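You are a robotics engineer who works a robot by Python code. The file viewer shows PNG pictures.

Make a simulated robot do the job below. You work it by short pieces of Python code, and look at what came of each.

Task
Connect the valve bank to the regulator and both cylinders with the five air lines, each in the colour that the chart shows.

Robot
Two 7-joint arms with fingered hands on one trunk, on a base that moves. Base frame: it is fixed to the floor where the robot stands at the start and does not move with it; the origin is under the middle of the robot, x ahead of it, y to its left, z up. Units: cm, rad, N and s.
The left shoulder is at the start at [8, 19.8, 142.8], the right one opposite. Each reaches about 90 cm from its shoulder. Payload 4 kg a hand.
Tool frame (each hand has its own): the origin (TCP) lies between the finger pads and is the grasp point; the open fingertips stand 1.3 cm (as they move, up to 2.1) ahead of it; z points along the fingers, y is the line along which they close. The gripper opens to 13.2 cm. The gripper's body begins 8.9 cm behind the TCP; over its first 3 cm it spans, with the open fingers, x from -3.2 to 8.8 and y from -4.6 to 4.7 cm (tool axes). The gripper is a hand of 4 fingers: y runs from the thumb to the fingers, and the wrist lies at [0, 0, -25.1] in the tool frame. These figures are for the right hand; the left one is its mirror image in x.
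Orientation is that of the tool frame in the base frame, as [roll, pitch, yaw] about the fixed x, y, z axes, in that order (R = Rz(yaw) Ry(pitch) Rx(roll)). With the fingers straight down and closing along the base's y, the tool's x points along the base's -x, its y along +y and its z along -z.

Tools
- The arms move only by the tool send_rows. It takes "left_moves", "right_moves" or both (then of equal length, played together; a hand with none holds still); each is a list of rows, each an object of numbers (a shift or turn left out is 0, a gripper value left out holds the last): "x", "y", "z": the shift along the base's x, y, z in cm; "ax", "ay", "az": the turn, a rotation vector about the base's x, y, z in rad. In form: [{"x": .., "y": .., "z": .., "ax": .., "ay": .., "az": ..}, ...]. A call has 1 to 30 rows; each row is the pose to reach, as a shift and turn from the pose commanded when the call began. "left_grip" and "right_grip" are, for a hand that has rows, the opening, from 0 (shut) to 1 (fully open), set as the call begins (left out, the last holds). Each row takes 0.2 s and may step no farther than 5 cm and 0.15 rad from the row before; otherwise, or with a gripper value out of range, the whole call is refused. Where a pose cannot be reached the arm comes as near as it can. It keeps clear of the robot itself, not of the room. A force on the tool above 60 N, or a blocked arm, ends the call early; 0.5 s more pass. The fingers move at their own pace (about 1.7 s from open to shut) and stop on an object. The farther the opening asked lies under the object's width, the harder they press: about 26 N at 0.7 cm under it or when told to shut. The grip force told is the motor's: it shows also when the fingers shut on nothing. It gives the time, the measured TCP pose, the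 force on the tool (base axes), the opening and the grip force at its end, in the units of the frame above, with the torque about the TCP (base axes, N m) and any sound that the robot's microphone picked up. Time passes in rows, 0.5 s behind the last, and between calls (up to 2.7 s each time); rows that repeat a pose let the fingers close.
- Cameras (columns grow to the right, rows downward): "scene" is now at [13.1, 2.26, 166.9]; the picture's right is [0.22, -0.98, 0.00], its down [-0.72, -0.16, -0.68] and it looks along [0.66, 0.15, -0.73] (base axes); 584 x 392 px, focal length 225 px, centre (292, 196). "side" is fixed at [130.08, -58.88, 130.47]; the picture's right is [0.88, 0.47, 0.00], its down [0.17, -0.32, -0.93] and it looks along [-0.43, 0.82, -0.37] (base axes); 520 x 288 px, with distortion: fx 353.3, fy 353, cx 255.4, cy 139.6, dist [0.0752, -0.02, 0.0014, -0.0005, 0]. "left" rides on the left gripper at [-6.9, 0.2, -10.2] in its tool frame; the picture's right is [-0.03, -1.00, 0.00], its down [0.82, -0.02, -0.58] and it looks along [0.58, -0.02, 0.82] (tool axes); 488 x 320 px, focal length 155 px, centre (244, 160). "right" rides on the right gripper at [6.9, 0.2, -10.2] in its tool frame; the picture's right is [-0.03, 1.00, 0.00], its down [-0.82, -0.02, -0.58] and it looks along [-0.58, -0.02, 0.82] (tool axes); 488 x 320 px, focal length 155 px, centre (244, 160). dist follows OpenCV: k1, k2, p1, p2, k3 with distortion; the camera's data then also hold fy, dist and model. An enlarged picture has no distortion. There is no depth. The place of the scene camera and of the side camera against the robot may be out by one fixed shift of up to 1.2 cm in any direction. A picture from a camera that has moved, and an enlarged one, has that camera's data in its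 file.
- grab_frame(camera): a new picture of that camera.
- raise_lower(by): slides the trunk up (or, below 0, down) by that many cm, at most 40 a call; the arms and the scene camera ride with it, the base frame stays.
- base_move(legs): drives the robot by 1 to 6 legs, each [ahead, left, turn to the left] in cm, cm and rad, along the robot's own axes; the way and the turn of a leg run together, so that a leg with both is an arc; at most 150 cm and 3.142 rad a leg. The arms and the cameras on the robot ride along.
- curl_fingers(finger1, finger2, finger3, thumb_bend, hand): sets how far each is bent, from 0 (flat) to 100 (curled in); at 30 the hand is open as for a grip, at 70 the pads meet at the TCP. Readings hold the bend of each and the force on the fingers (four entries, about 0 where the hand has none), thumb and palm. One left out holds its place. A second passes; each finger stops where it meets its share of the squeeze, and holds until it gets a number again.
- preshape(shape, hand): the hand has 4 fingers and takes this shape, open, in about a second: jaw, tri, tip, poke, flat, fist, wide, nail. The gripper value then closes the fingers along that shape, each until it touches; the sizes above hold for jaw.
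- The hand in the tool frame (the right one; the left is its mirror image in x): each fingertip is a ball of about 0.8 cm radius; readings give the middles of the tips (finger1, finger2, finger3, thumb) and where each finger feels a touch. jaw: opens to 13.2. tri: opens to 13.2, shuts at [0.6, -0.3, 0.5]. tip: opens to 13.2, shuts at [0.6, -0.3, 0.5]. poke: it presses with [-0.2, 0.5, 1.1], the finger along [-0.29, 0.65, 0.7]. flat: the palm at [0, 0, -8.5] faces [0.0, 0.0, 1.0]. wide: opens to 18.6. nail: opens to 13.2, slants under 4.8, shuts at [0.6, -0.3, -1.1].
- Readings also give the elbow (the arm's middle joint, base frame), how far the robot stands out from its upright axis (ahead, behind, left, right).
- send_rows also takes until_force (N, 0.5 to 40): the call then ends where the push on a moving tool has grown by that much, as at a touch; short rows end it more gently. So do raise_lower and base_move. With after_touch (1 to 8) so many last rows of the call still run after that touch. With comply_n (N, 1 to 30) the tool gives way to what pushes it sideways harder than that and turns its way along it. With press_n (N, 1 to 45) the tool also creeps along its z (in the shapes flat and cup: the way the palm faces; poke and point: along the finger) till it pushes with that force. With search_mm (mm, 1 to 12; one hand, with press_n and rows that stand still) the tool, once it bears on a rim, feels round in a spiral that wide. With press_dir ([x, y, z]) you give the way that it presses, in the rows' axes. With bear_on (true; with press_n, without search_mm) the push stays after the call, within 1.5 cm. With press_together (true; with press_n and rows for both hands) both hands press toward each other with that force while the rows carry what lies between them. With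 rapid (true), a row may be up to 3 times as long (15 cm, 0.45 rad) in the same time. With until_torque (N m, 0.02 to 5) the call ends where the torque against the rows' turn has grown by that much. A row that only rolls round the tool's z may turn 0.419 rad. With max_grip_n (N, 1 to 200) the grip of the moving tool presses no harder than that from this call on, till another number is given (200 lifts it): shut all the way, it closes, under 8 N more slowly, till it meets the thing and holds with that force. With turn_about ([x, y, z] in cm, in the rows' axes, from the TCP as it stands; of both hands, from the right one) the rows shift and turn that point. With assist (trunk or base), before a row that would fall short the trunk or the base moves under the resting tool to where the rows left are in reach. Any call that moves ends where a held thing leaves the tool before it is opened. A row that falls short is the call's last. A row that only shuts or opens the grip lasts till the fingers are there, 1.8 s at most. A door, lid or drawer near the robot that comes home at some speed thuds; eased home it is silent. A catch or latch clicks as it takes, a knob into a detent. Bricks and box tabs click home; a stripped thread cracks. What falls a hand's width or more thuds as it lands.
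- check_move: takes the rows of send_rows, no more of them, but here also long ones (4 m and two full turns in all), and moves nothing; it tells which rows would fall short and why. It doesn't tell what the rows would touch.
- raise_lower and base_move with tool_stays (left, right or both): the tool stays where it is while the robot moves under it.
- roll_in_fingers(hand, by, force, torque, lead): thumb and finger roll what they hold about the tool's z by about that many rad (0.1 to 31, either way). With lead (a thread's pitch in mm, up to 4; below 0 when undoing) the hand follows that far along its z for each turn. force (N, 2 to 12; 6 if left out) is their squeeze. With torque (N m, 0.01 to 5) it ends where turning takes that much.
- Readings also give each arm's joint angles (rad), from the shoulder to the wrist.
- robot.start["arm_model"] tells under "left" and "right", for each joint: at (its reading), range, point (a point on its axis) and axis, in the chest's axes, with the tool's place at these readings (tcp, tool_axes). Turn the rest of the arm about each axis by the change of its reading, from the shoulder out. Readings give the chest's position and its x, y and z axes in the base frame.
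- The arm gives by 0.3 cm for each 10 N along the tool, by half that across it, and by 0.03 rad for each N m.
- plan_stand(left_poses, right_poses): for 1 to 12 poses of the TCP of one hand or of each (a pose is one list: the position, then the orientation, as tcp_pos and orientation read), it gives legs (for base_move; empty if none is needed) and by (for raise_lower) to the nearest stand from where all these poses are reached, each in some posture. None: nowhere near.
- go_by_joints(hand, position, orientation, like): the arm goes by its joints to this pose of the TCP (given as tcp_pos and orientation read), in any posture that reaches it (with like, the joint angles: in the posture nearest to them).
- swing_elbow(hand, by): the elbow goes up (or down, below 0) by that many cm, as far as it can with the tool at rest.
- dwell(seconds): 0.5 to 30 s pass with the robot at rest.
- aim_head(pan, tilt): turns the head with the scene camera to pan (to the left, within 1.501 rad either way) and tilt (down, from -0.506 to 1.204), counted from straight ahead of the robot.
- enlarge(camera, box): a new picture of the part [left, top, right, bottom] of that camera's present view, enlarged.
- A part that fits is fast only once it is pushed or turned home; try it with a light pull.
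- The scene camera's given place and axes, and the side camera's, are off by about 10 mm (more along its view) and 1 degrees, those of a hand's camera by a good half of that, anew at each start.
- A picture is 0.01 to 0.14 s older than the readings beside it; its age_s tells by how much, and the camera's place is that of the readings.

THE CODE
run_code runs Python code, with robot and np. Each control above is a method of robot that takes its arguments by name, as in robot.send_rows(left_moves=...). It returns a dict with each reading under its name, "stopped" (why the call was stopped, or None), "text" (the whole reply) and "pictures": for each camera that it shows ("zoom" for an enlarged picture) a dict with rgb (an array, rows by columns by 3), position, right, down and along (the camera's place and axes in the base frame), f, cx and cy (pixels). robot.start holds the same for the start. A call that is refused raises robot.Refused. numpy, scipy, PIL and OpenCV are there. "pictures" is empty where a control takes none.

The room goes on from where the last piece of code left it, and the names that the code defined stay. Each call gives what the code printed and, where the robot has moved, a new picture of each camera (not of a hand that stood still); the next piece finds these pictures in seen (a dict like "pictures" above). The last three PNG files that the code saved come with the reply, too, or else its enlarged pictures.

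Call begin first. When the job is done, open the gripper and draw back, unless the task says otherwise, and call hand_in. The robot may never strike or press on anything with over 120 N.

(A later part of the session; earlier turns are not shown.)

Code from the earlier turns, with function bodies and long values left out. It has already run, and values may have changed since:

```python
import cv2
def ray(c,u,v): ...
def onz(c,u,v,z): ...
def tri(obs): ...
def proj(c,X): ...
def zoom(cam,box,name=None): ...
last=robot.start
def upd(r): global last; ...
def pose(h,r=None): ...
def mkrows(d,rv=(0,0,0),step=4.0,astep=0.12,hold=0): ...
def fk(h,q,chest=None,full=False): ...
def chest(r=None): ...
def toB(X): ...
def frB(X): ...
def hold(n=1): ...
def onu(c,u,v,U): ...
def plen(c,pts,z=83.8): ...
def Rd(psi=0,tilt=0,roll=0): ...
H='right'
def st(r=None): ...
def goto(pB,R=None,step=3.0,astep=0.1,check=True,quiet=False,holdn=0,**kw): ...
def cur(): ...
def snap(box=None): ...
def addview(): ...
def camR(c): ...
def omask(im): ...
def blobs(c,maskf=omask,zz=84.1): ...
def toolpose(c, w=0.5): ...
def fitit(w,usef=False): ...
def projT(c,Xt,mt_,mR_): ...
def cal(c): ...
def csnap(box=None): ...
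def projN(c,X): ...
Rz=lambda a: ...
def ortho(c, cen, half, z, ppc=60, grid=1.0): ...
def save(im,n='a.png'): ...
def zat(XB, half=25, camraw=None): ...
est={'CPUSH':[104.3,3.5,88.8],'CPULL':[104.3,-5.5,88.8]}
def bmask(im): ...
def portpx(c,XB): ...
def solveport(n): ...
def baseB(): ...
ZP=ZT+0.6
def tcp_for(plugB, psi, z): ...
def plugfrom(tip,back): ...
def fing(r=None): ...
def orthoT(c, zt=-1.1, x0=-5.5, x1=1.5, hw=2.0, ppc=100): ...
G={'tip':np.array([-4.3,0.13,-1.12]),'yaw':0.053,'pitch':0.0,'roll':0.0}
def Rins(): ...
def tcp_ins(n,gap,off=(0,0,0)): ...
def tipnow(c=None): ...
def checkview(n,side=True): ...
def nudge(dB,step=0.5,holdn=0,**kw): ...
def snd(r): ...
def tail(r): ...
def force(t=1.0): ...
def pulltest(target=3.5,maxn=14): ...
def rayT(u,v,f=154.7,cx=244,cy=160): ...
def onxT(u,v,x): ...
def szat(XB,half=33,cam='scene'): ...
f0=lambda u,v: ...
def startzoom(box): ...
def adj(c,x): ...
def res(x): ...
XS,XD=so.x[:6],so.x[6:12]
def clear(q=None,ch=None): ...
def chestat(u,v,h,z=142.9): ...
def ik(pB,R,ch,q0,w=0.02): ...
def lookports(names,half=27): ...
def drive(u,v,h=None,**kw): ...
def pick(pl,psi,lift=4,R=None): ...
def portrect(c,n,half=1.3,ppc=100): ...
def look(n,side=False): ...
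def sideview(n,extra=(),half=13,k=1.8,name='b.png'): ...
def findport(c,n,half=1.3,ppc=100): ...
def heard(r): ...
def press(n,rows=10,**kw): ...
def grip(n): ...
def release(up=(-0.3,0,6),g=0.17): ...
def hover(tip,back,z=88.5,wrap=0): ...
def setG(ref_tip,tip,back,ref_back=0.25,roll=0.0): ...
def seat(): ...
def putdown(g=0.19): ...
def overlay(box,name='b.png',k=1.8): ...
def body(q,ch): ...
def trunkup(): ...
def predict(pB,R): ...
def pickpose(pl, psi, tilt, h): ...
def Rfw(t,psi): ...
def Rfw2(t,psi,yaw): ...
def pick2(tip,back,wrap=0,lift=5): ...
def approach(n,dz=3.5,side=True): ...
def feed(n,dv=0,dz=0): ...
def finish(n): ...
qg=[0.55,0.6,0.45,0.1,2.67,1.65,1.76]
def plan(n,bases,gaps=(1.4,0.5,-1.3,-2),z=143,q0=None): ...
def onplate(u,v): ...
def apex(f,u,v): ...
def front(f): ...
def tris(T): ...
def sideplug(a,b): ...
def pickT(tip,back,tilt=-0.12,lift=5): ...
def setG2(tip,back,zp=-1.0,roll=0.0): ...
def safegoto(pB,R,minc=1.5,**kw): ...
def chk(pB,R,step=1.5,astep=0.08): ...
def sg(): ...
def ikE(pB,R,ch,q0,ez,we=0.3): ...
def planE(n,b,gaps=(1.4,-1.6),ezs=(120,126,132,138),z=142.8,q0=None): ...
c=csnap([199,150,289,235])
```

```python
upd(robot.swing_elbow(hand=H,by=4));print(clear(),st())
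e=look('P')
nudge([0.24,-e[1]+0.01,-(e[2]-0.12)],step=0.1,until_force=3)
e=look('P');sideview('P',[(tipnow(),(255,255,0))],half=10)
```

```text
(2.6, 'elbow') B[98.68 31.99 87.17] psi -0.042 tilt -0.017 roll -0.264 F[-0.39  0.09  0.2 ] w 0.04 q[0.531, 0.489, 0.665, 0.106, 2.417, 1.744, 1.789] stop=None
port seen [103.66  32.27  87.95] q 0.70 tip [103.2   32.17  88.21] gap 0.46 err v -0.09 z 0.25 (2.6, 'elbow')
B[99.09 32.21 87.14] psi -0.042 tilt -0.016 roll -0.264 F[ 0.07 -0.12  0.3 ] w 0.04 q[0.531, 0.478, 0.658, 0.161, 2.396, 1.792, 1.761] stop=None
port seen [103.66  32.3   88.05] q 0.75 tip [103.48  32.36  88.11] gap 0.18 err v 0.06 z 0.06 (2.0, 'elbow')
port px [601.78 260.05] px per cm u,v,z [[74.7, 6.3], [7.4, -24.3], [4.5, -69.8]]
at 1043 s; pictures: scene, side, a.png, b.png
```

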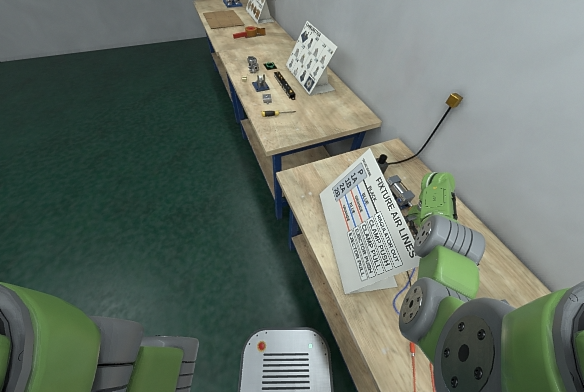

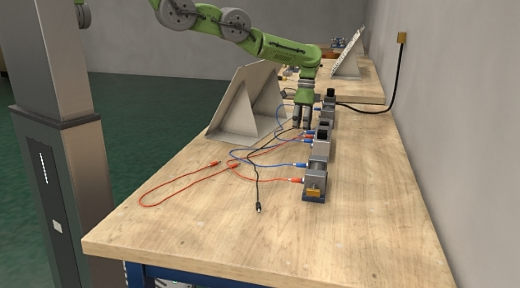

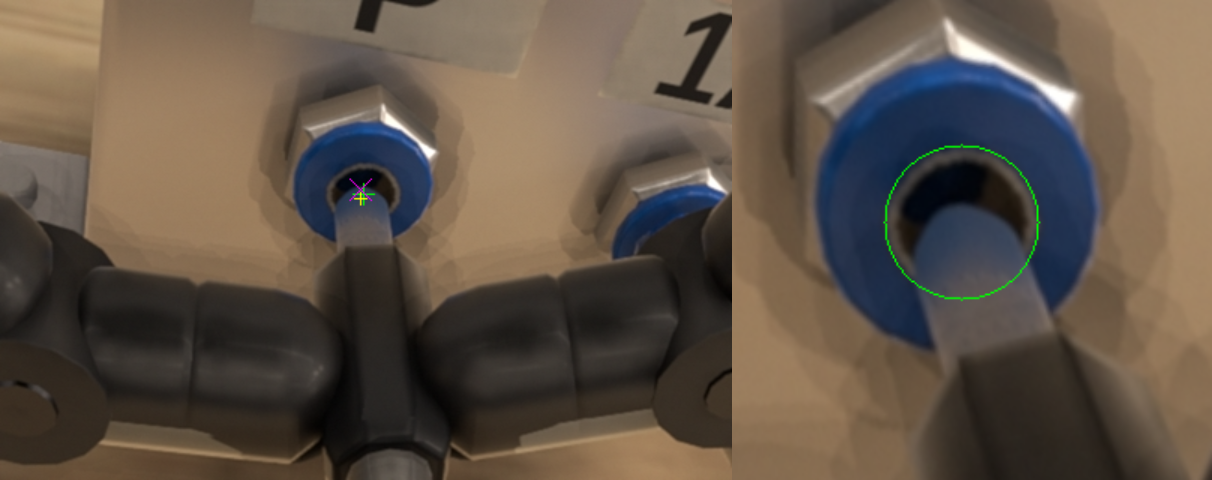

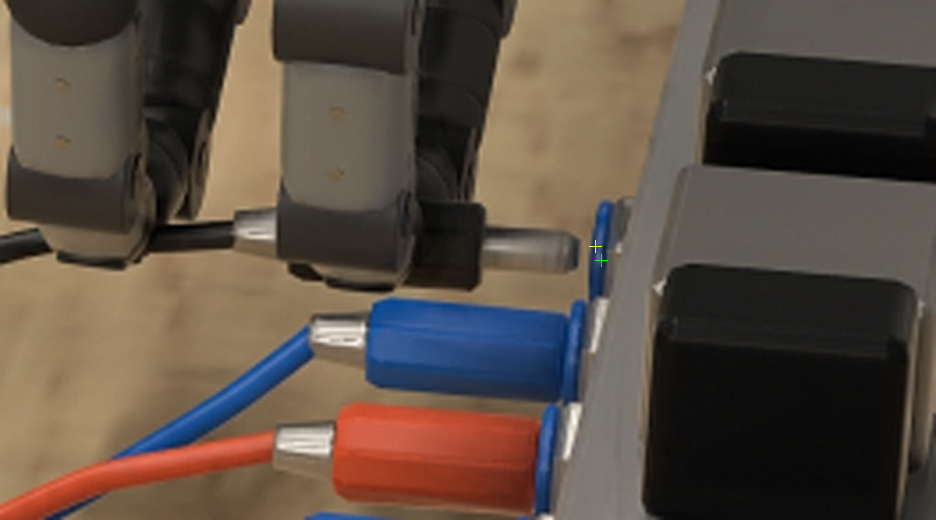

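```python
d=feed('P',-0.05,-0.02);print(d,clear());sideview('P',[(tipnow(),(255,255,0))],half=10)
```

```text
B[99.59 32.09 87.01] psi -0.042 tilt -0.016 roll -0.262 F[-0.69  0.57  0.1 ] w 0.03 q[0.538, 0.504, 0.593, 0.218, 2.384, 1.815, 1.74] stop=stopped in row 10 (right hand): the force on the tool changed by as much as was asked; the commanded pose now lies on the row's line, as far along as the tool got
port seen [103.66  32.32  87.94] q 0.62 tip [104.05  32.34  88.02] gap -0.39 err v 0.02 z 0.07 (1.6, 'elbow')
F [-1.54 -0.03  0.22]
0.39326331660502944 (1.6, 'elbow')
port px [601.78 260.05] px per cm u,v,z [[74.7, 6.3], [7.4, -24.3], [4.5, -69.8]]
at 1046 s; pictures: scene, right, side, a.png, b.png
```

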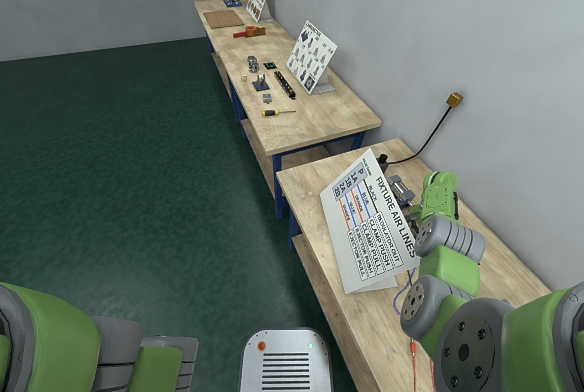

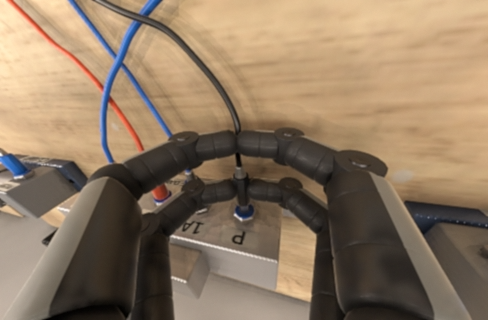

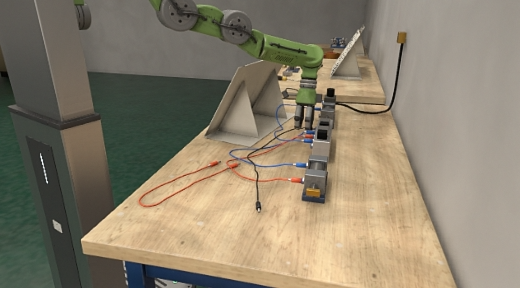

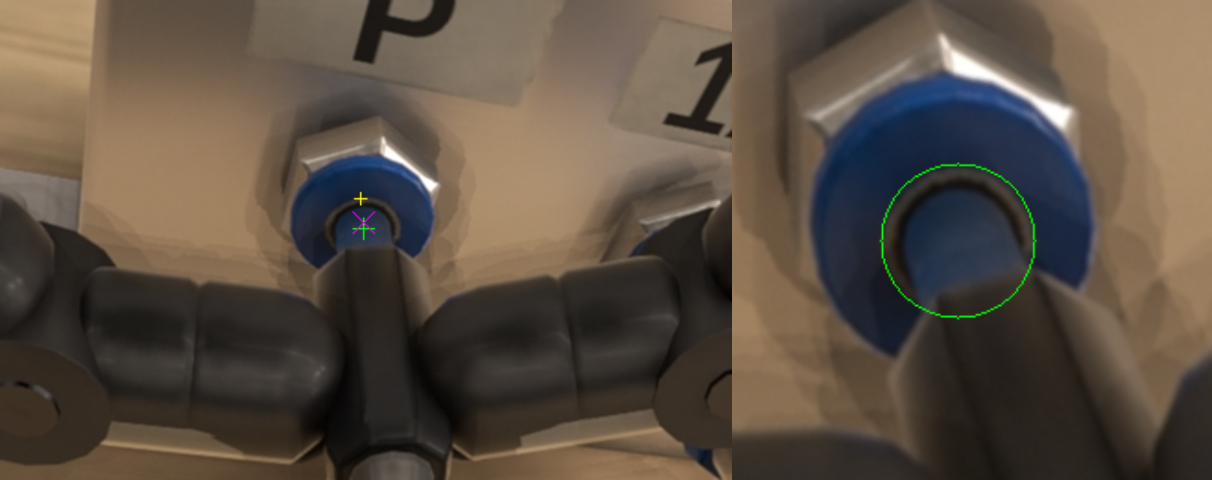

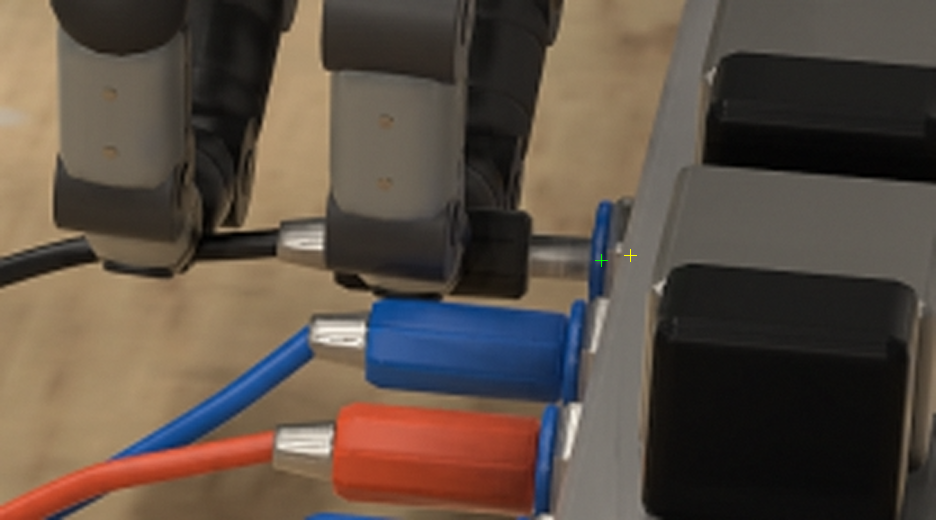

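```python
upd(robot.swing_elbow(hand=H,by=3));print(clear(),st())
ok=finish('P');print(ok)
```

```text
(2.7, 'elbow') B[99.56 32.16 87.02] psi -0.042 tilt -0.017 roll -0.264 F[-1.31  0.1   0.1 ] w 0.03 q[0.539, 0.546, 0.581, 0.134, 2.416, 1.744, 1.78] stop=None
tips[[1.76, 0.5, -0.99], [-1.75, 1.1, -1.21], [-1.78, -1.03, -1.09], [1.9, -0.83, -1.1]] ff[0.0, 14.2, 14.7, 0.1, 0.1, 0.0] gf 16.0 w 0.03
press 8 B[99.83 32.05 87.04] psi -0.044 tilt -0.016 roll -0.264 F[-5.93  0.55  0.2 ] w 0.03 q[0.543, 0.578, 0.541, 0.138, 2.419, 1.733, 1.784] stop=None [] tip [104.3   32.25  88.  ]
tips[[1.76, 0.5, -0.99], [-1.79, 1.0, -1.16], [-1.81, -1.15, -1.18], [1.9, -0.83, -1.1]] ff[0.1, 20.6, 21.2, 0.0, 0.0, 0.1] gf 24.4 w 0.01
press 18 B[100.56  32.11  87.12] psi -0.046 tilt -0.016 roll -0.266 F[-18.28  -0.48   1.9 ] w 0.01 q[0.553, 0.668, 0.421, 0.143, 2.431, 1.707, 1.791] stop=None ['heard: snap'] tip [105.03  32.31  88.07]
snap True (3.6, 'elbow')
pull [(-0.01, -15.3), (-0.04, -11.2), (-0.14, -5.3), (-0.15, -2.7), (-0.1, 0.5), (-0.12, 4.9)] [4.92 0.36 1.39]
B[100.45  32.09  87.05] psi -0.040 tilt -0.017 roll -0.262 F[3.28 1.29 1.  ] w 0.01 q[0.548, 0.565, 0.499, 0.246, 2.388, 1.805, 1.733] stop=None
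B[100.47  32.08  87.02] psi -0.043 tilt -0.018 roll -0.263 F[ 0.1  -0.43 -0.8 ] w 2.29 q[0.55, 0.572, 0.489, 0.246, 2.389, 1.801, 1.737] stop=None tips[[1.76, 1.85, -1.16], [-1.78, 1.96, -1.08], [-1.78, -1.88, -1.08], [1.92, -1.93, -1.11]] ff[0.0, 0.0, 0.0, 0.0, 0.0, 0.0] gf 0.1 w 2.29
B[100.5   33.46  92.31] psi -0.043 tilt -0.016 roll -0.262 F[ 0.95 -0.32 -0.5 ] w 2.29 q[0.529, 0.508, 0.695, 0.232, 2.306, 1.977, 1.646] stop=None
(4.6, 'elbow')
port px [551.98 260.55] px per cm u,v,z [[46.6, 3.9], [4.6, -15.2], [2.8, -43.5]]
True
at 1062 s; pictures: scene, right, side, b.png
```

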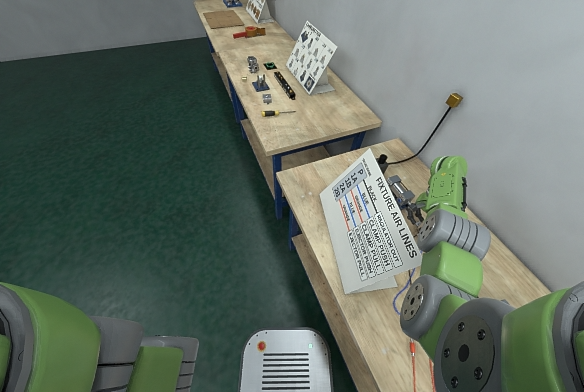

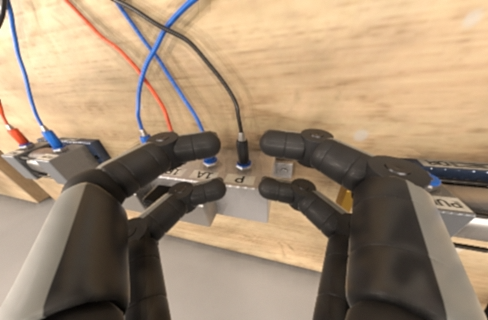

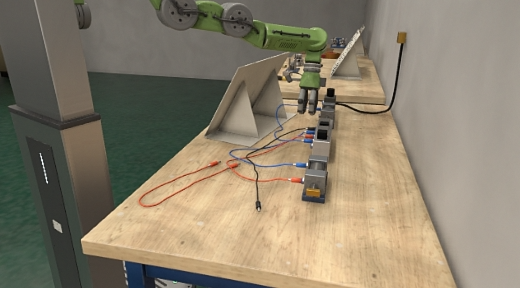

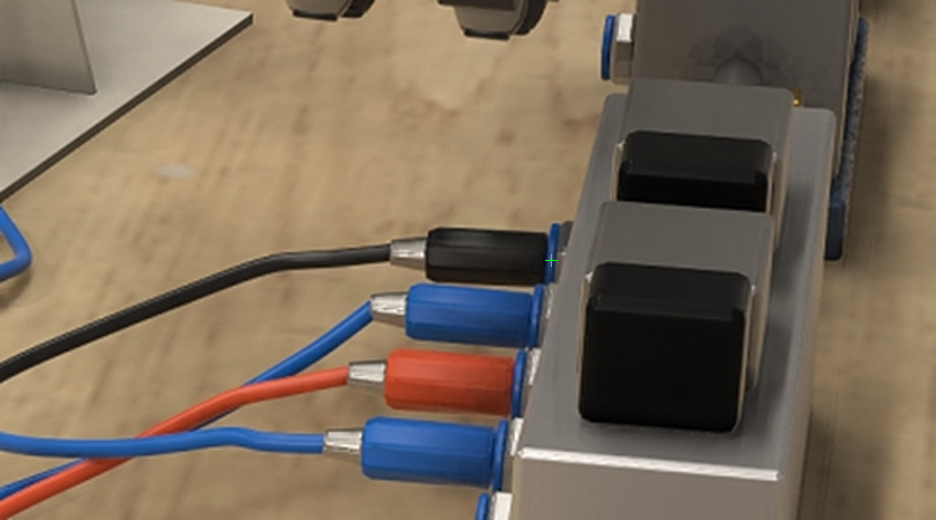

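```python
safegoto([100,27,102],Rd(0,0,0),step=1.2,astep=0.06)
z=adj(zoom('side',[235,185,285,225]),XD)
save(z['rgb'],'a.png');print(z['rgb'].shape)
save(ortho(z,np.array([95,-18]),6,ZP,50),'b.png')
```

```text
B[ 99.88  27.01 102.16] psi -0.001 tilt -0.000 roll -0.003 F[-0.48 -1.63 -0.6 ] w 2.29 q[0.728, -0.054, 1.351, 0.497, 2.332, 2.251, 1.239] stop=None
   clear (5.5, 'elbow') (7.3, 'elbow') 141.79
(289, 520, 3)
at 1065 s; pictures: scene, right, side, a.png, b.png
```

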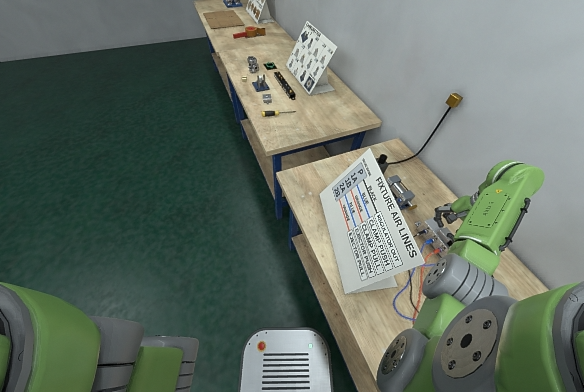

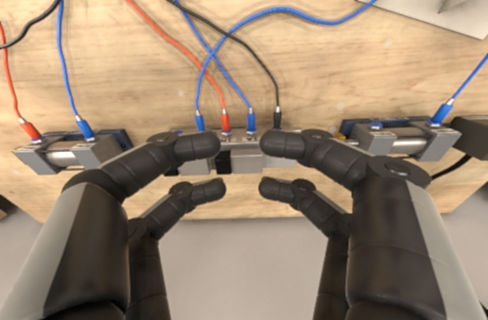

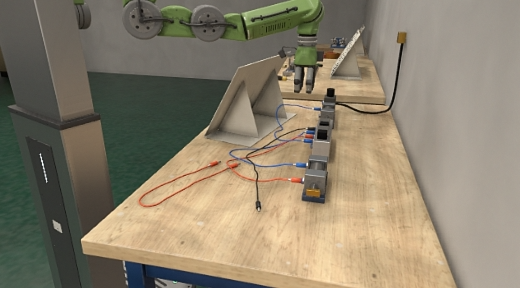

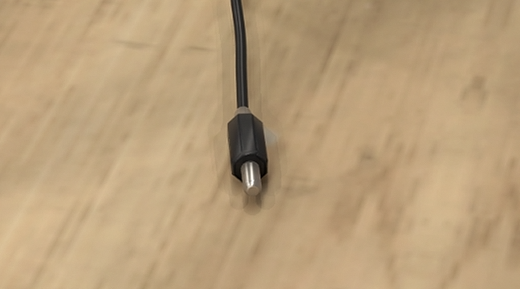

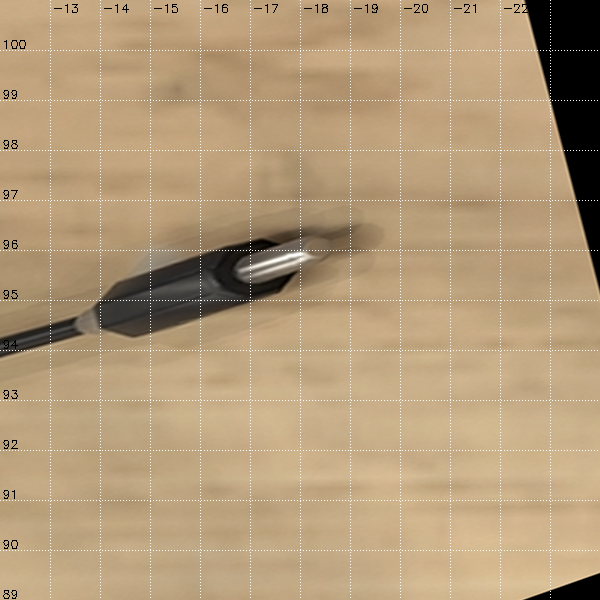

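```python
Gs=dict(G)
for pit in (0.0,0.15,0.3):
    G.update(tip=np.array([-4.4,0,-1.0-2.6*np.sin(pit)]),yaw=0,pitch=pit,roll=0.0);print('pitch',pit)
    for v in (36,42,48,80): planE('REG',(36.8,v,1.2),ezs=(122,132),q0=qg)
```

```text
pitch 0.0
REG (36.8, 36, 1.2)
    1.4 ["e0.00 el122 (-1.3, 'fore')", "e0.01 el124 (-0.6, 'fore')"] [0.53 0.3  0.92 0.06 2.69 1.52 1.78]
    -1.6 ["e0.00 el122 (-0.7, 'fore')", "e0.02 el125 (0.5, 'fore')"] [0.56 0.48 0.71 0.06 2.71 1.49 1.76]
REG (36.8, 42, 1.2)
    1.4 ["e0.00 el122 (-1.1, 'fore')", "e0.01 el124 (-0.5, 'fore')"] [0.63 0.07 1.16 0.06 2.69 1.54 1.67]
    -1.6 ["e0.00 el122 (-0.8, 'fore')", "e0.01 el124 (0.0, 'fore')"] [0.66 0.23 0.99 0.06 2.69 1.53 1.65]
REG (36.8, 48, 1.2)
    1.4 ["e0.00 el122 (-0.6, 'fore')", "e0.01 el124 (-0.1, 'fore')"] [ 0.75 -0.1   1.33  0.06  2.69  1.54  1.56]
    -1.6 ["e0.00 el122 (-0.6, 'fore')", "e0.01 el124 (0.1, 'fore')"] [0.77 0.06 1.17 0.06 2.69 1.54 1.53]
REG (36.8, 80, 1.2)
    1.4 ["e0.00 el122 (4.1, 'f2')", "e0.01 el124 (4.1, 'f2')"] [ 1.52 -0.24  1.47  0.06  2.69  1.53  0.79]
    -1.6 ["e0.00 el122 (5.2, 'fore')", "e0.01 el124 (5.4, 'fore')"] [ 1.49 -0.08  1.31  0.06  2.69  1.54  0.81]
pitch 0.15
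REG (36.8, 36, 1.2)
    1.4 ["e0.00 el122 (-0.5, 'fore')", "e0.02 el125 (0.8, 'fore')"] [0.57 0.52 0.66 0.06 2.73 1.64 1.67]
    -1.6 ["e0.00 el122 (0.3, 'fore')", "e0.03 el127 (2.8, 'fore')"] [0.6  0.79 0.33 0.06 2.76 1.56 1.67]
REG (36.8, 42, 1.2)
    1.4 ["e0.00 el122 (-0.6, 'fore')", "e0.01 el124 (0.3, 'fore')"] [0.67 0.27 0.95 0.06 2.7  1.7  1.56]
    -1.6 ["e0.00 el122 (-0.0, 'fore')", "e0.02 el125 (1.5, 'fore')"] [0.7  0.46 0.73 0.06 2.71 1.67 1.54]
REG (36.8, 48, 1.2)
    1.4 ["e0.00 el122 (-0.4, 'fore')", "e0.01 el124 (0.3, 'fore')"] [0.78 0.09 1.14 0.06 2.67 1.72 1.44]
    -1.6 ["e0.00 el122 (-0.1, 'fore')", "e0.01 el124 (1.1, 'fore')"] [0.8  0.27 0.95 0.06 2.67 1.71 1.42]
REG (36.8, 80, 1.2)
    1.4 ["e0.00 el122 (4.5, 'f2')", "e0.01 el124 (4.5, 'f2')"] [ 1.49 -0.04  1.28  0.06  2.56  1.73  0.74]
    -1.6 ["e0.00 el122 (6.2, 'fore')", "e0.01 el124 (6.3, 'f2')"] [1.47 0.13 1.1  0.06 2.56 1.73 0.76]
pitch 0.3
REG (36.8, 36, 1.2)
    1.4 ["e0.01 el122 (0.4, 'fore')", "e0.07 el128 (3.4, 'fore')"] [0.61 0.94 0.13 0.06 2.8  1.66 1.6 ]
    -1.6 ["e0.99 el126 (3.5, 'fore')", "e0.99 el127 (3.9, 'fore')"] [ 0.63  1.09 -0.21  0.3   2.79  1.68  1.57]
REG (36.8, 42, 1.2)
    1.4 ["e0.00 el122 (-0.2, 'fore')", "e0.02 el125 (1.6, 'fore')"] [0.7  0.52 0.66 0.06 2.71 1.82 1.46]
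    -1.6 ["e0.00 el122 (0.5, 'elbow')", "e0.04 el127 (3.8, 'fore')"] [0.73 0.82 0.27 0.06 2.74 1.73 1.47]
REG (36.8, 48, 1.2)
    1.4 ["e0.00 el122 (-0.3, 'fore')", "e0.01 el124 (1.0, 'fore')"] [0.81 0.31 0.89 0.06 2.65 1.88 1.33]
    -1.6 ["e0.00 el122 (0.3, 'fore')", "e0.02 el125 (2.4, 'fore')"] [0.83 0.53 0.64 0.06 2.66 1.84 1.33]
REG (36.8, 80, 1.2)
    1.4 ["e0.00 el122 (5.0, 'f2')", "e0.01 el124 (5.0, 'f2')"] [1.47 0.17 1.05 0.06 2.44 1.91 0.69]
    -1.6 ["e0.00 el122 (6.7, 'f2')", "e0.01 el124 (6.7, 'f2')"] [1.45 0.37 0.83 0.06 2.46 1.89 0.71]
at 1065 s; pictures: none, as the robot has not moved
```

```python
G.update(Gs)
s=adj(robot.grab_frame(camera='scene')['pictures']['scene'],XS)
z=adj(zoom('scene',[220,100,340,260]),XS)
save(cv2.resize(z['rgb'],None,fx=2,fy=2,interpolation=cv2.INTER_CUBIC),'a.png')
save(ortho(s,np.array([55,90]),50,0,8,grid=10),'b.png')
print(last['stands out'])
```

```text
[50.6, 27.5, 71.9, 56.3]
at 1065 s; pictures: a.png, b.png
```

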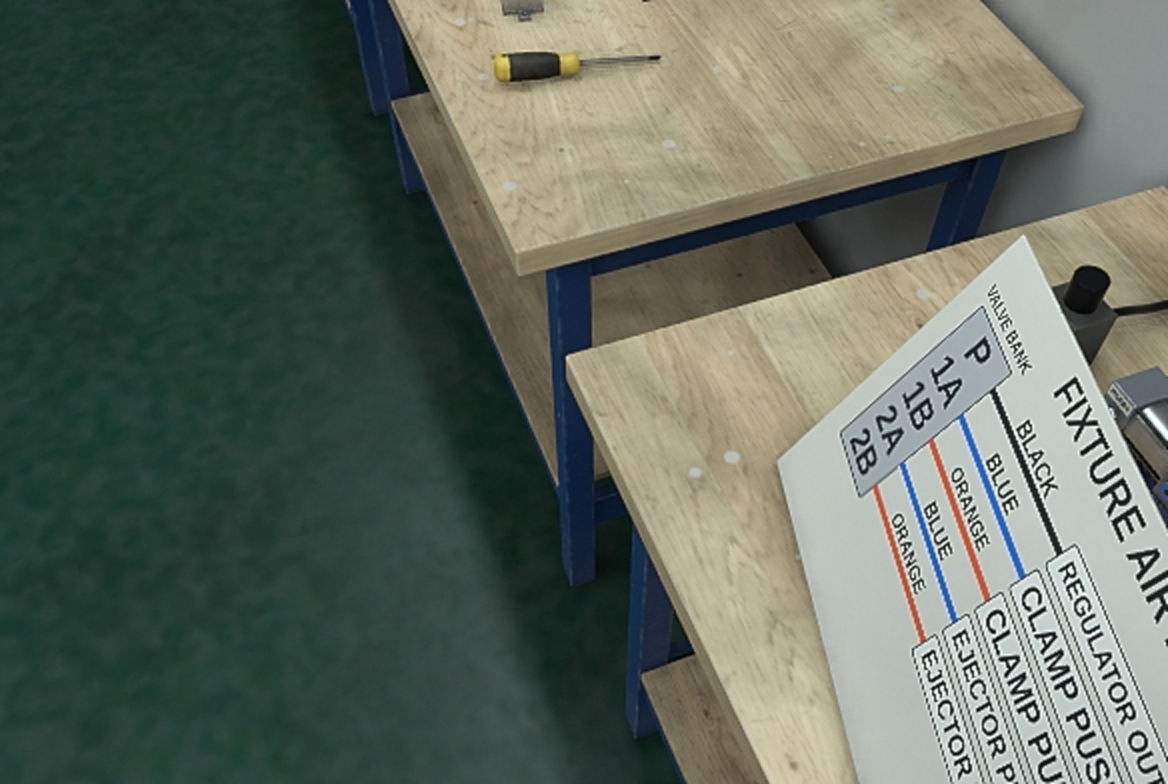

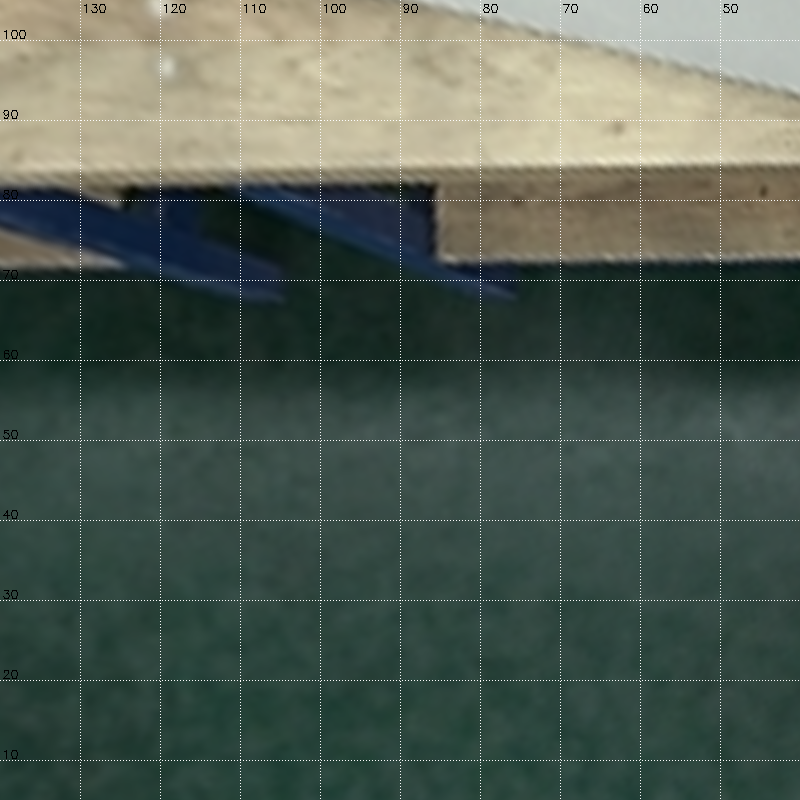

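```python
goto([98,5,100],Rd(-0.6),step=2,astep=0.08);print(clear())
goto([94.8,-14.2,95],Rd(-1.24),step=2,astep=0.08)
upd(robot.send_rows(right_moves=hold(3),right_grip=0.18))
c=hover((96.1,-18.6),(94.6,-14.0))
```

```text
B[97.99  5.05 99.9 ] psi -0.596 tilt -0.003 roll 0.006 F[-0.83  0.4  -0.1 ] w 2.29 q[1.218, -0.422, 1.47, 0.757, 2.327, 2.271, 1.333] stop=None
(13.2, 'elbow')
B[ 94.88 -14.39  94.96] psi -1.239 tilt -0.004 roll -0.003 F[0.71 0.86 1.  ] w 2.29 q[1.7, -0.281, 1.23, 0.764, 2.41, 2.129, 1.58] stop=None
[ 95.27 -16.06] -1.2555816270441857
B[ 94.63 -14.23  88.53] psi -1.257 tilt -0.003 roll 0.002 F[-0.05 -0.19  0.1 ] w 2.38 q[1.7, -0.23, 1.051, 0.749, 2.529, 1.909, 1.717] stop=None
at 1073 s; pictures: scene, right, side, a.png
```

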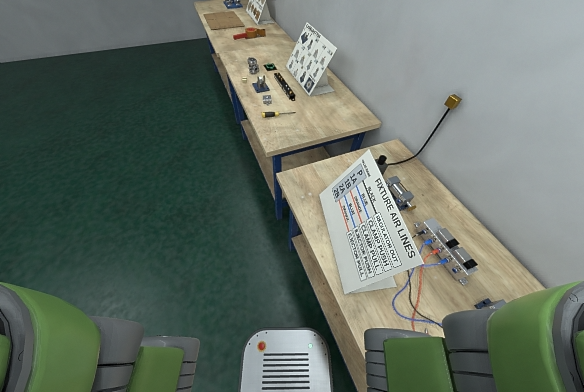

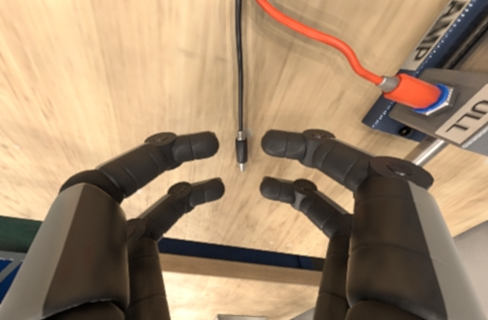

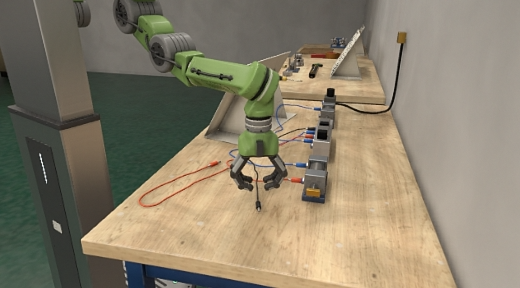

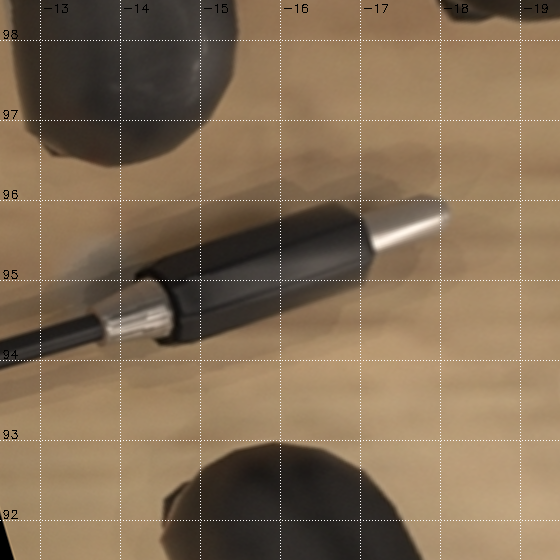

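```python
c0,c1=pick2((95.83,-18.12),(94.38,-13.75),lift=3)
for ps in (-2.5,-2.4,-2.3):
    chk(list(tcp_for([88,-15],ps,86.5)),Rd(ps))
```

```text
[ 95.   -15.62] -1.2504193979079392
B[ 94.51 -13.93  83.7 ] psi -1.249 tilt 0.006 roll -0.002 F[-0.44  0.31  0.2 ] w 2.42 q[1.691, -0.166, 0.901, 0.723, 2.595, 1.751, 1.792] stop=stopped in row 10 (right hand): the force on the tool changed by as much as was asked; the commanded pose now lies on the row's line, as far along as the tool got
tips[[1.82, 0.53, -1.02], [-1.75, 1.12, -1.21], [-1.83, -1.25, -1.09], [1.83, -0.78, -1.12]] ff[0.7, 4.7, 4.8, 0.0, 0.1, 0.0] gf 5.0 w 0.3 [[1.8, 0.58, -0.18], [-1.83, 0.64, -1.1], [-1.83, -0.51, -1.07], None]
B[ 94.43 -13.83  86.6 ] psi -1.249 tilt 0.006 roll -0.002 F[-0.61  0.04 -0.9 ] w 0.29 q[1.689, -0.22, 0.988, 0.766, 2.546, 1.854, 1.747] stop=None
tips[[1.79, 0.57, -0.99], [-1.82, 1.07, -1.06], [-1.83, -1.25, -1.09], [1.94, -0.74, -0.97]] ff[0.1, 7.4, 8.2, 0.0, 0.0, 0.0] gf 10.3 w 0.16 [None, [-1.88, 0.56, -0.99], [-1.76, -0.63, -1.17], None]
[np.float64(89.44205850798448), np.float64(-13.922750140612878), np.float64(86.5)] every row is in reach
[np.float64(89.32730868797424), np.float64(-13.784166275007928), np.float64(86.5)] every row is in reach
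[np.float64(89.19929683830368), np.float64(-13.657730618081903), np.float64(86.5)] every row is in reach
at 1082 s; pictures: scene, right, side, a.png
```

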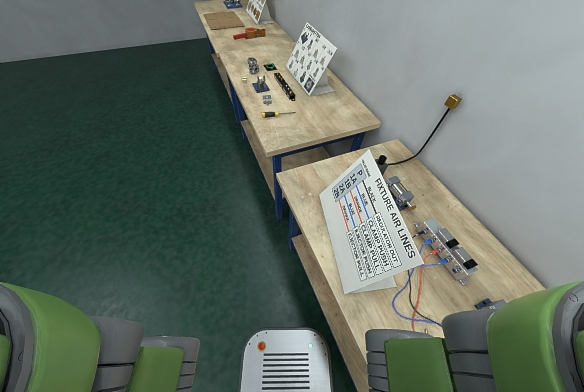

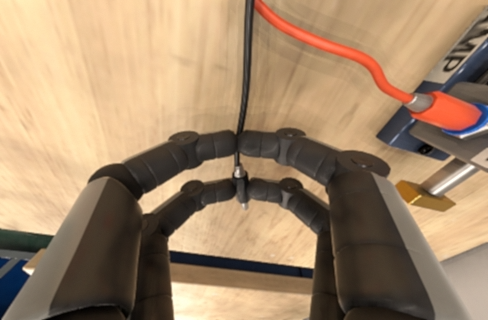

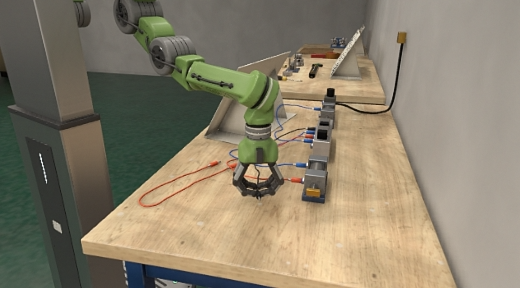

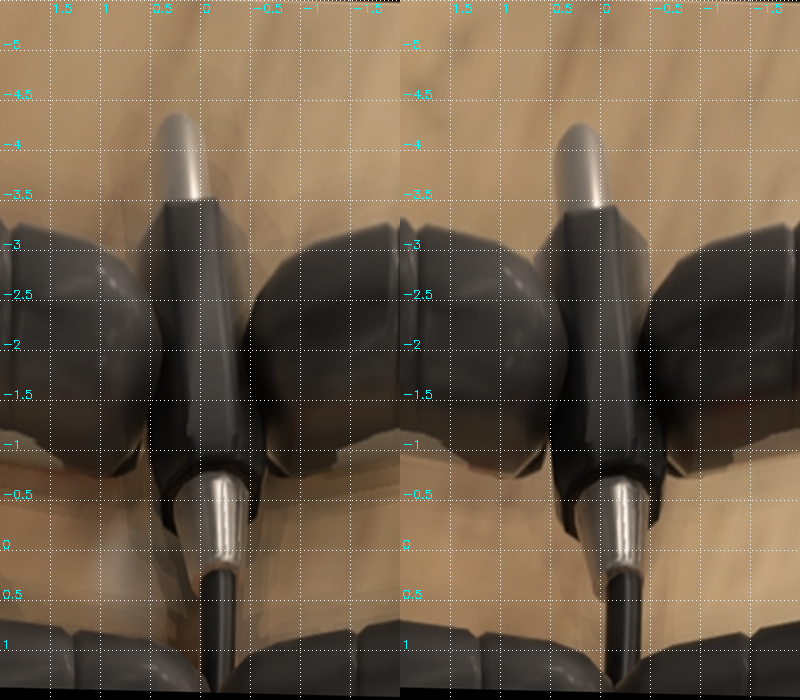

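```python
goto(tcp_for([88,-15],-2.5,86.5),Rd(-2.5),step=0.8,astep=0.07)
c=putdown()
```

```text
B[ 89.58 -14.    86.49] psi -2.501 tilt -0.002 roll -0.003 F[-0.55 -0.18  0.6 ] w 0.1 q[1.763, -0.353, 0.923, 1.016, 2.517, 1.934, 2.885] stop=None
B[ 89.49 -13.82  83.89] psi -2.499 tilt -0.002 roll -0.001 F[0.05 0.19 1.2 ] w 0.07 q[1.759, -0.304, 0.84, 0.983, 2.562, 1.84, 2.932] stop=stopped in row 9 (right hand): the force on the tool changed by as much as was asked; the commanded pose now lies on the row's line, as far along as the tool got
tips[[1.8, 2.13, -1.02], [-1.79, 2.1, -1.12], [-1.82, -2.02, -1.16], [1.88, -2.14, -1.02]] ff[0.0, 0.0, 0.0, 0.1, 0.0, 0.1] gf 0.0 w 2.44
B[ 89.6  -13.82  88.35] psi -2.499 tilt -0.002 roll -0.001 F[-0.86 -0.62  0.7 ] w 2.44 q[1.754, -0.372, 0.958, 1.049, 2.48, 2.002, 2.855] stop=None
at 1093 s; pictures: scene, right, side, a.png
```

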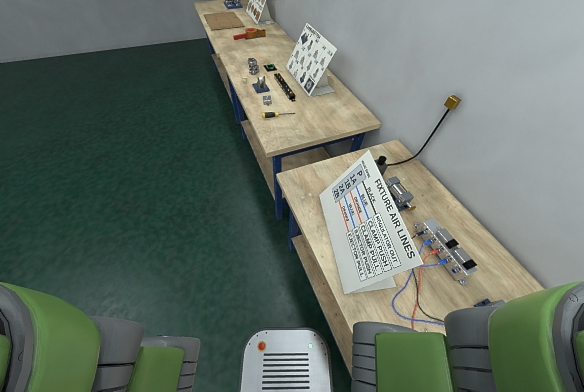

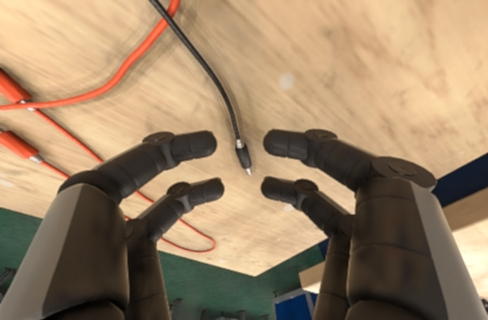

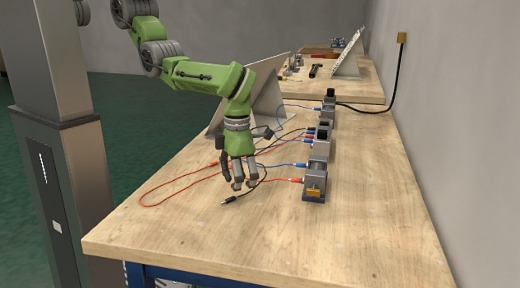

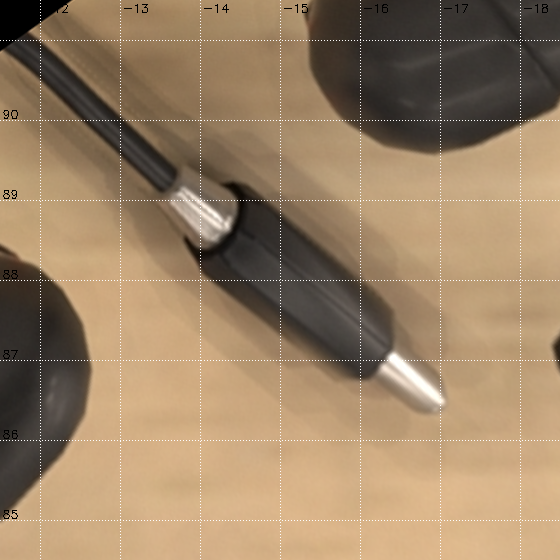

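```python
goto([90,-14,100],Rd(-2.3),step=2)
goto([92,-14,100],Rd(-0.2),step=2,astep=0.14)
goto([92,-14,100],Rd(1.6),step=2,astep=0.14)
drive(29,-40,1.2,tool_stays='right')
goto([89,-14,97],Rd(4.04),step=2,astep=0.14)
c=hover((86.42,-17.05),(89.15,-13.62),wrap=1)
```

```text
B[ 89.98 -13.95  99.69] psi -2.301 tilt -0.003 roll 0.001 F[-0.04 -0.61 -0.3 ] w 2.44 q[1.754, -0.476, 1.304, 1.049, 2.236, 2.398, 2.416] stop=None
B[ 92.17 -14.23 100.26] psi -0.196 tilt 0.004 roll 0.003 F[0.43 0.52 0.1 ] w 2.44 q[1.73, -0.473, 1.504, 0.771, 2.33, 2.258, 0.428] stop=None
B[ 91.93 -13.82  99.89] psi 1.599 tilt -0.001 roll -0.005 F[-0.15  0.24  0.2 ] w 2.44 q[1.723, -0.51, 1.576, 0.721, 2.346, 2.236, -1.347] stop=None
base [ 29.13 -39.35   1.2 ] None B[ 92.2  -13.08  99.92] psi 1.597 tilt -0.001 roll -0.006 F[0.11 0.49 0.5 ] w 2.44 q[0.646, 0.105, 1.061, 0.625, 2.339, 2.238, -0.269] stop=None
B[ 88.89 -14.03  97.01] psi -2.245 tilt 0.002 roll 0.005 F[-0.13  0.34  0.1 ] w 2.44 q[0.627, -0.108, 1.365, 0.375, 2.478, 1.998, -2.553] stop=None
[ 87.94 -15.14] 4.040141798577725
B[ 89.33 -13.47  88.42] psi -2.249 tilt 0.002 roll -0.001 F[-0.05 -0.19  0.4 ] w 2.44 q[0.621, 0.002, 1.072, 0.38, 2.602, 1.752, -2.426] stop=None
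at 1117 s; pictures: scene, right, left, side, a.png
```

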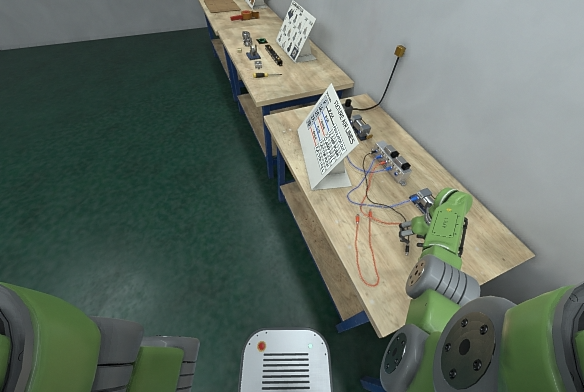

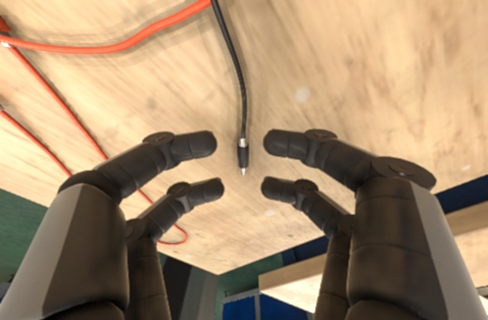

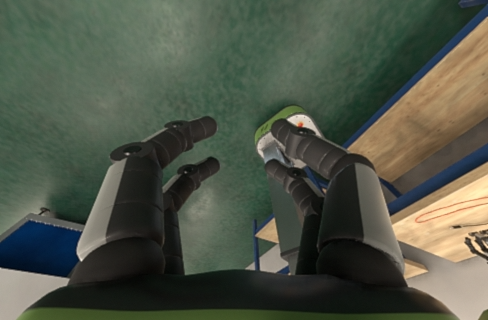

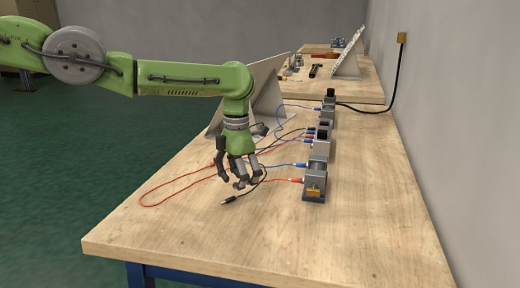

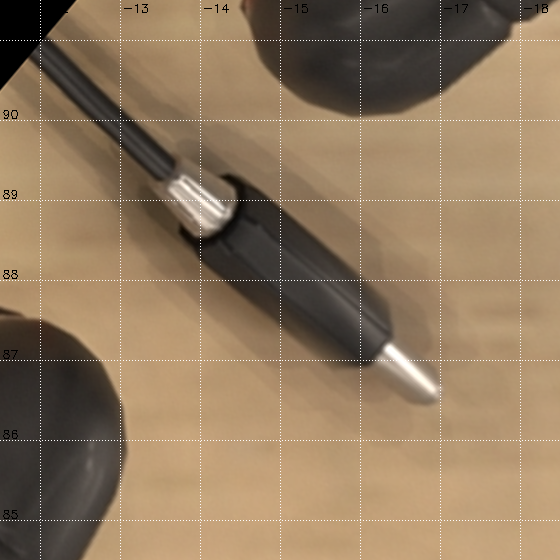

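```python
cg0,cg1=pick2((86.52,-16.97),(89.27,-13.57),wrap=1,lift=5)
```

```text
[ 88.1  -15.01] 4.0322909465512895
B[ 89.26 -13.89  83.82] psi -2.249 tilt -0.000 roll -0.001 F[1.27 0.63 0.4 ] w 2.48 q[0.63, 0.082, 0.899, 0.365, 2.665, 1.606, -2.37] stop=stopped in row 10 (right hand): the force on the tool changed by as much as was asked; the commanded pose now lies on the row's line, as far along as the tool got
tips[[1.82, 0.76, -1.16], [-1.8, 1.17, -1.08], [-1.82, -1.16, -1.11], [1.9, -0.9, -1.03]] ff[2.1, 3.9, 3.7, 0.0, 0.8, 0.0] gf 4.7 w 0.38 [[1.8, 0.62, -0.33], [-1.89, 0.54, -1.06], [-1.75, -0.58, -1.05], [1.89, -0.92, -0.28]]
B[ 89.34 -13.74  88.62] psi -2.245 tilt -0.000 roll -0.001 F[ 0.01 -0.82 -0.5 ] w 0.36 q[0.628, -0.003, 1.07, 0.398, 2.597, 1.763, -2.436] stop=None
tips[[1.8, 0.59, -1.07], [-1.85, 1.05, -1.22], [-1.75, -1.16, -1.13], [1.9, -0.9, -1.03]] ff[0.1, 8.0, 7.8, 0.0, 0.0, 0.0] gf 10.8 w 0.33 [None, [-1.88, 0.62, -1.2], [-1.81, -0.58, -1.26], None]
at 1126 s; pictures: scene, right, side, a.png
```

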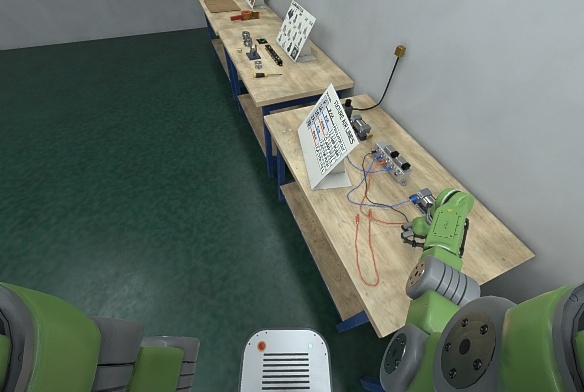

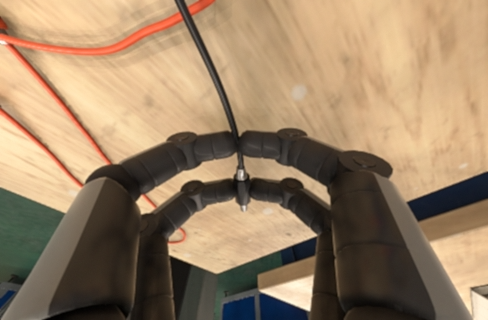

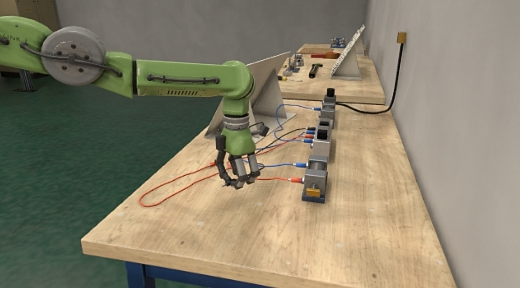

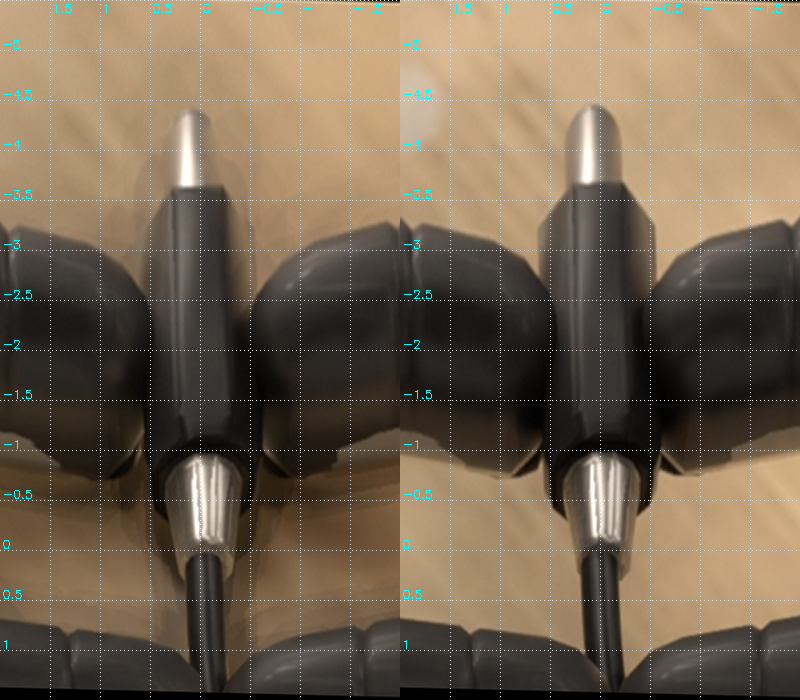

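```python
grip(14)
ims=[]
safegoto([86,-7,98],Rd(3.3),step=1.2,astep=0.07);sg()
drive(35,-25,1.2,tool_stays='right')
safegoto([89,6,102],Rd(2.4),step=1.2,astep=0.07);sg()
drive(36,-10,1.2,tool_stays='right')
safegoto([98,21,102],Rd(1.6),step=1.2,astep=0.07);sg()
save(np.hstack([cv2.resize(i[40:250,140:380],None,fx=2.7,fy=2.7,interpolation=cv2.INTER_CUBIC) for i in ims]),'a.png');print(fing())
```

```text
tips[[1.8, 0.59, -1.07], [-1.85, 1.05, -1.22], [-1.75, -1.16, -1.13], [1.95, -0.73, -1.13]] ff[0.0, 11.5, 11.3, 0.0, 0.0, 0.0] gf 14.1 w 0.32
B[85.82 -7.02 98.18] psi -2.987 tilt -0.000 roll -0.006 F[0.22 0.05 0.9 ] w 0.32 q[0.475, -0.005, 1.21, 0.496, 2.431, 2.096, -1.714] stop=None
   clear (22.2, 'palm') (22.7, 'palm') 142.26
base [ 34.33 -26.65   1.2 ] None B[86.09 -6.9  98.09] psi -2.989 tilt -0.002 roll -0.003 F[ 0.17 -0.14 -0.3 ] w 0.31 q[0.627, -0.627, 1.553, 0.806, 2.4, 2.149, -1.897] stop=None
B[ 88.89   5.73 102.16] psi 2.403 tilt 0.001 roll -0.005 F[ 0.34  0.13 -0.8 ] w 0.29 q[0.424, -0.04, 1.22, 0.668, 2.279, 2.334, -0.922] stop=None
   clear (11.4, 'palm') (11.7, 'palm') 142.22
base [ 36.06 -10.05   1.19] None B[ 89.19   5.85 102.17] psi 2.390 tilt -0.003 roll 0.001 F[ 0.02  0.1  -0.8 ] w 0.29 q[0.733, -0.648, 1.557, 0.972, 2.227, 2.403, -1.272] stop=None
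B[ 97.9   20.95 102.03] psi 1.600 tilt -0.003 roll 0.001 F[-0.77 -0.23 -0.5 ] w 0.29 q[0.545, 0.23, 0.922, 0.698, 2.269, 2.347, -0.253] stop=None
   clear (11.8, 'fore') ((10.9, 'elbow'), (12.0, 'f1')) 143.4
tips[[1.79, 0.34, -1.2], [-1.85, 1.05, -1.22], [-1.75, -1.16, -1.13], [1.92, -0.61, -1.31]] ff[0.0, 11.3, 11.6, 0.1, 0.0, 0.0] gf 14.2 w 0.28
at 1148 s; pictures: scene, right, left, side, a.png
```

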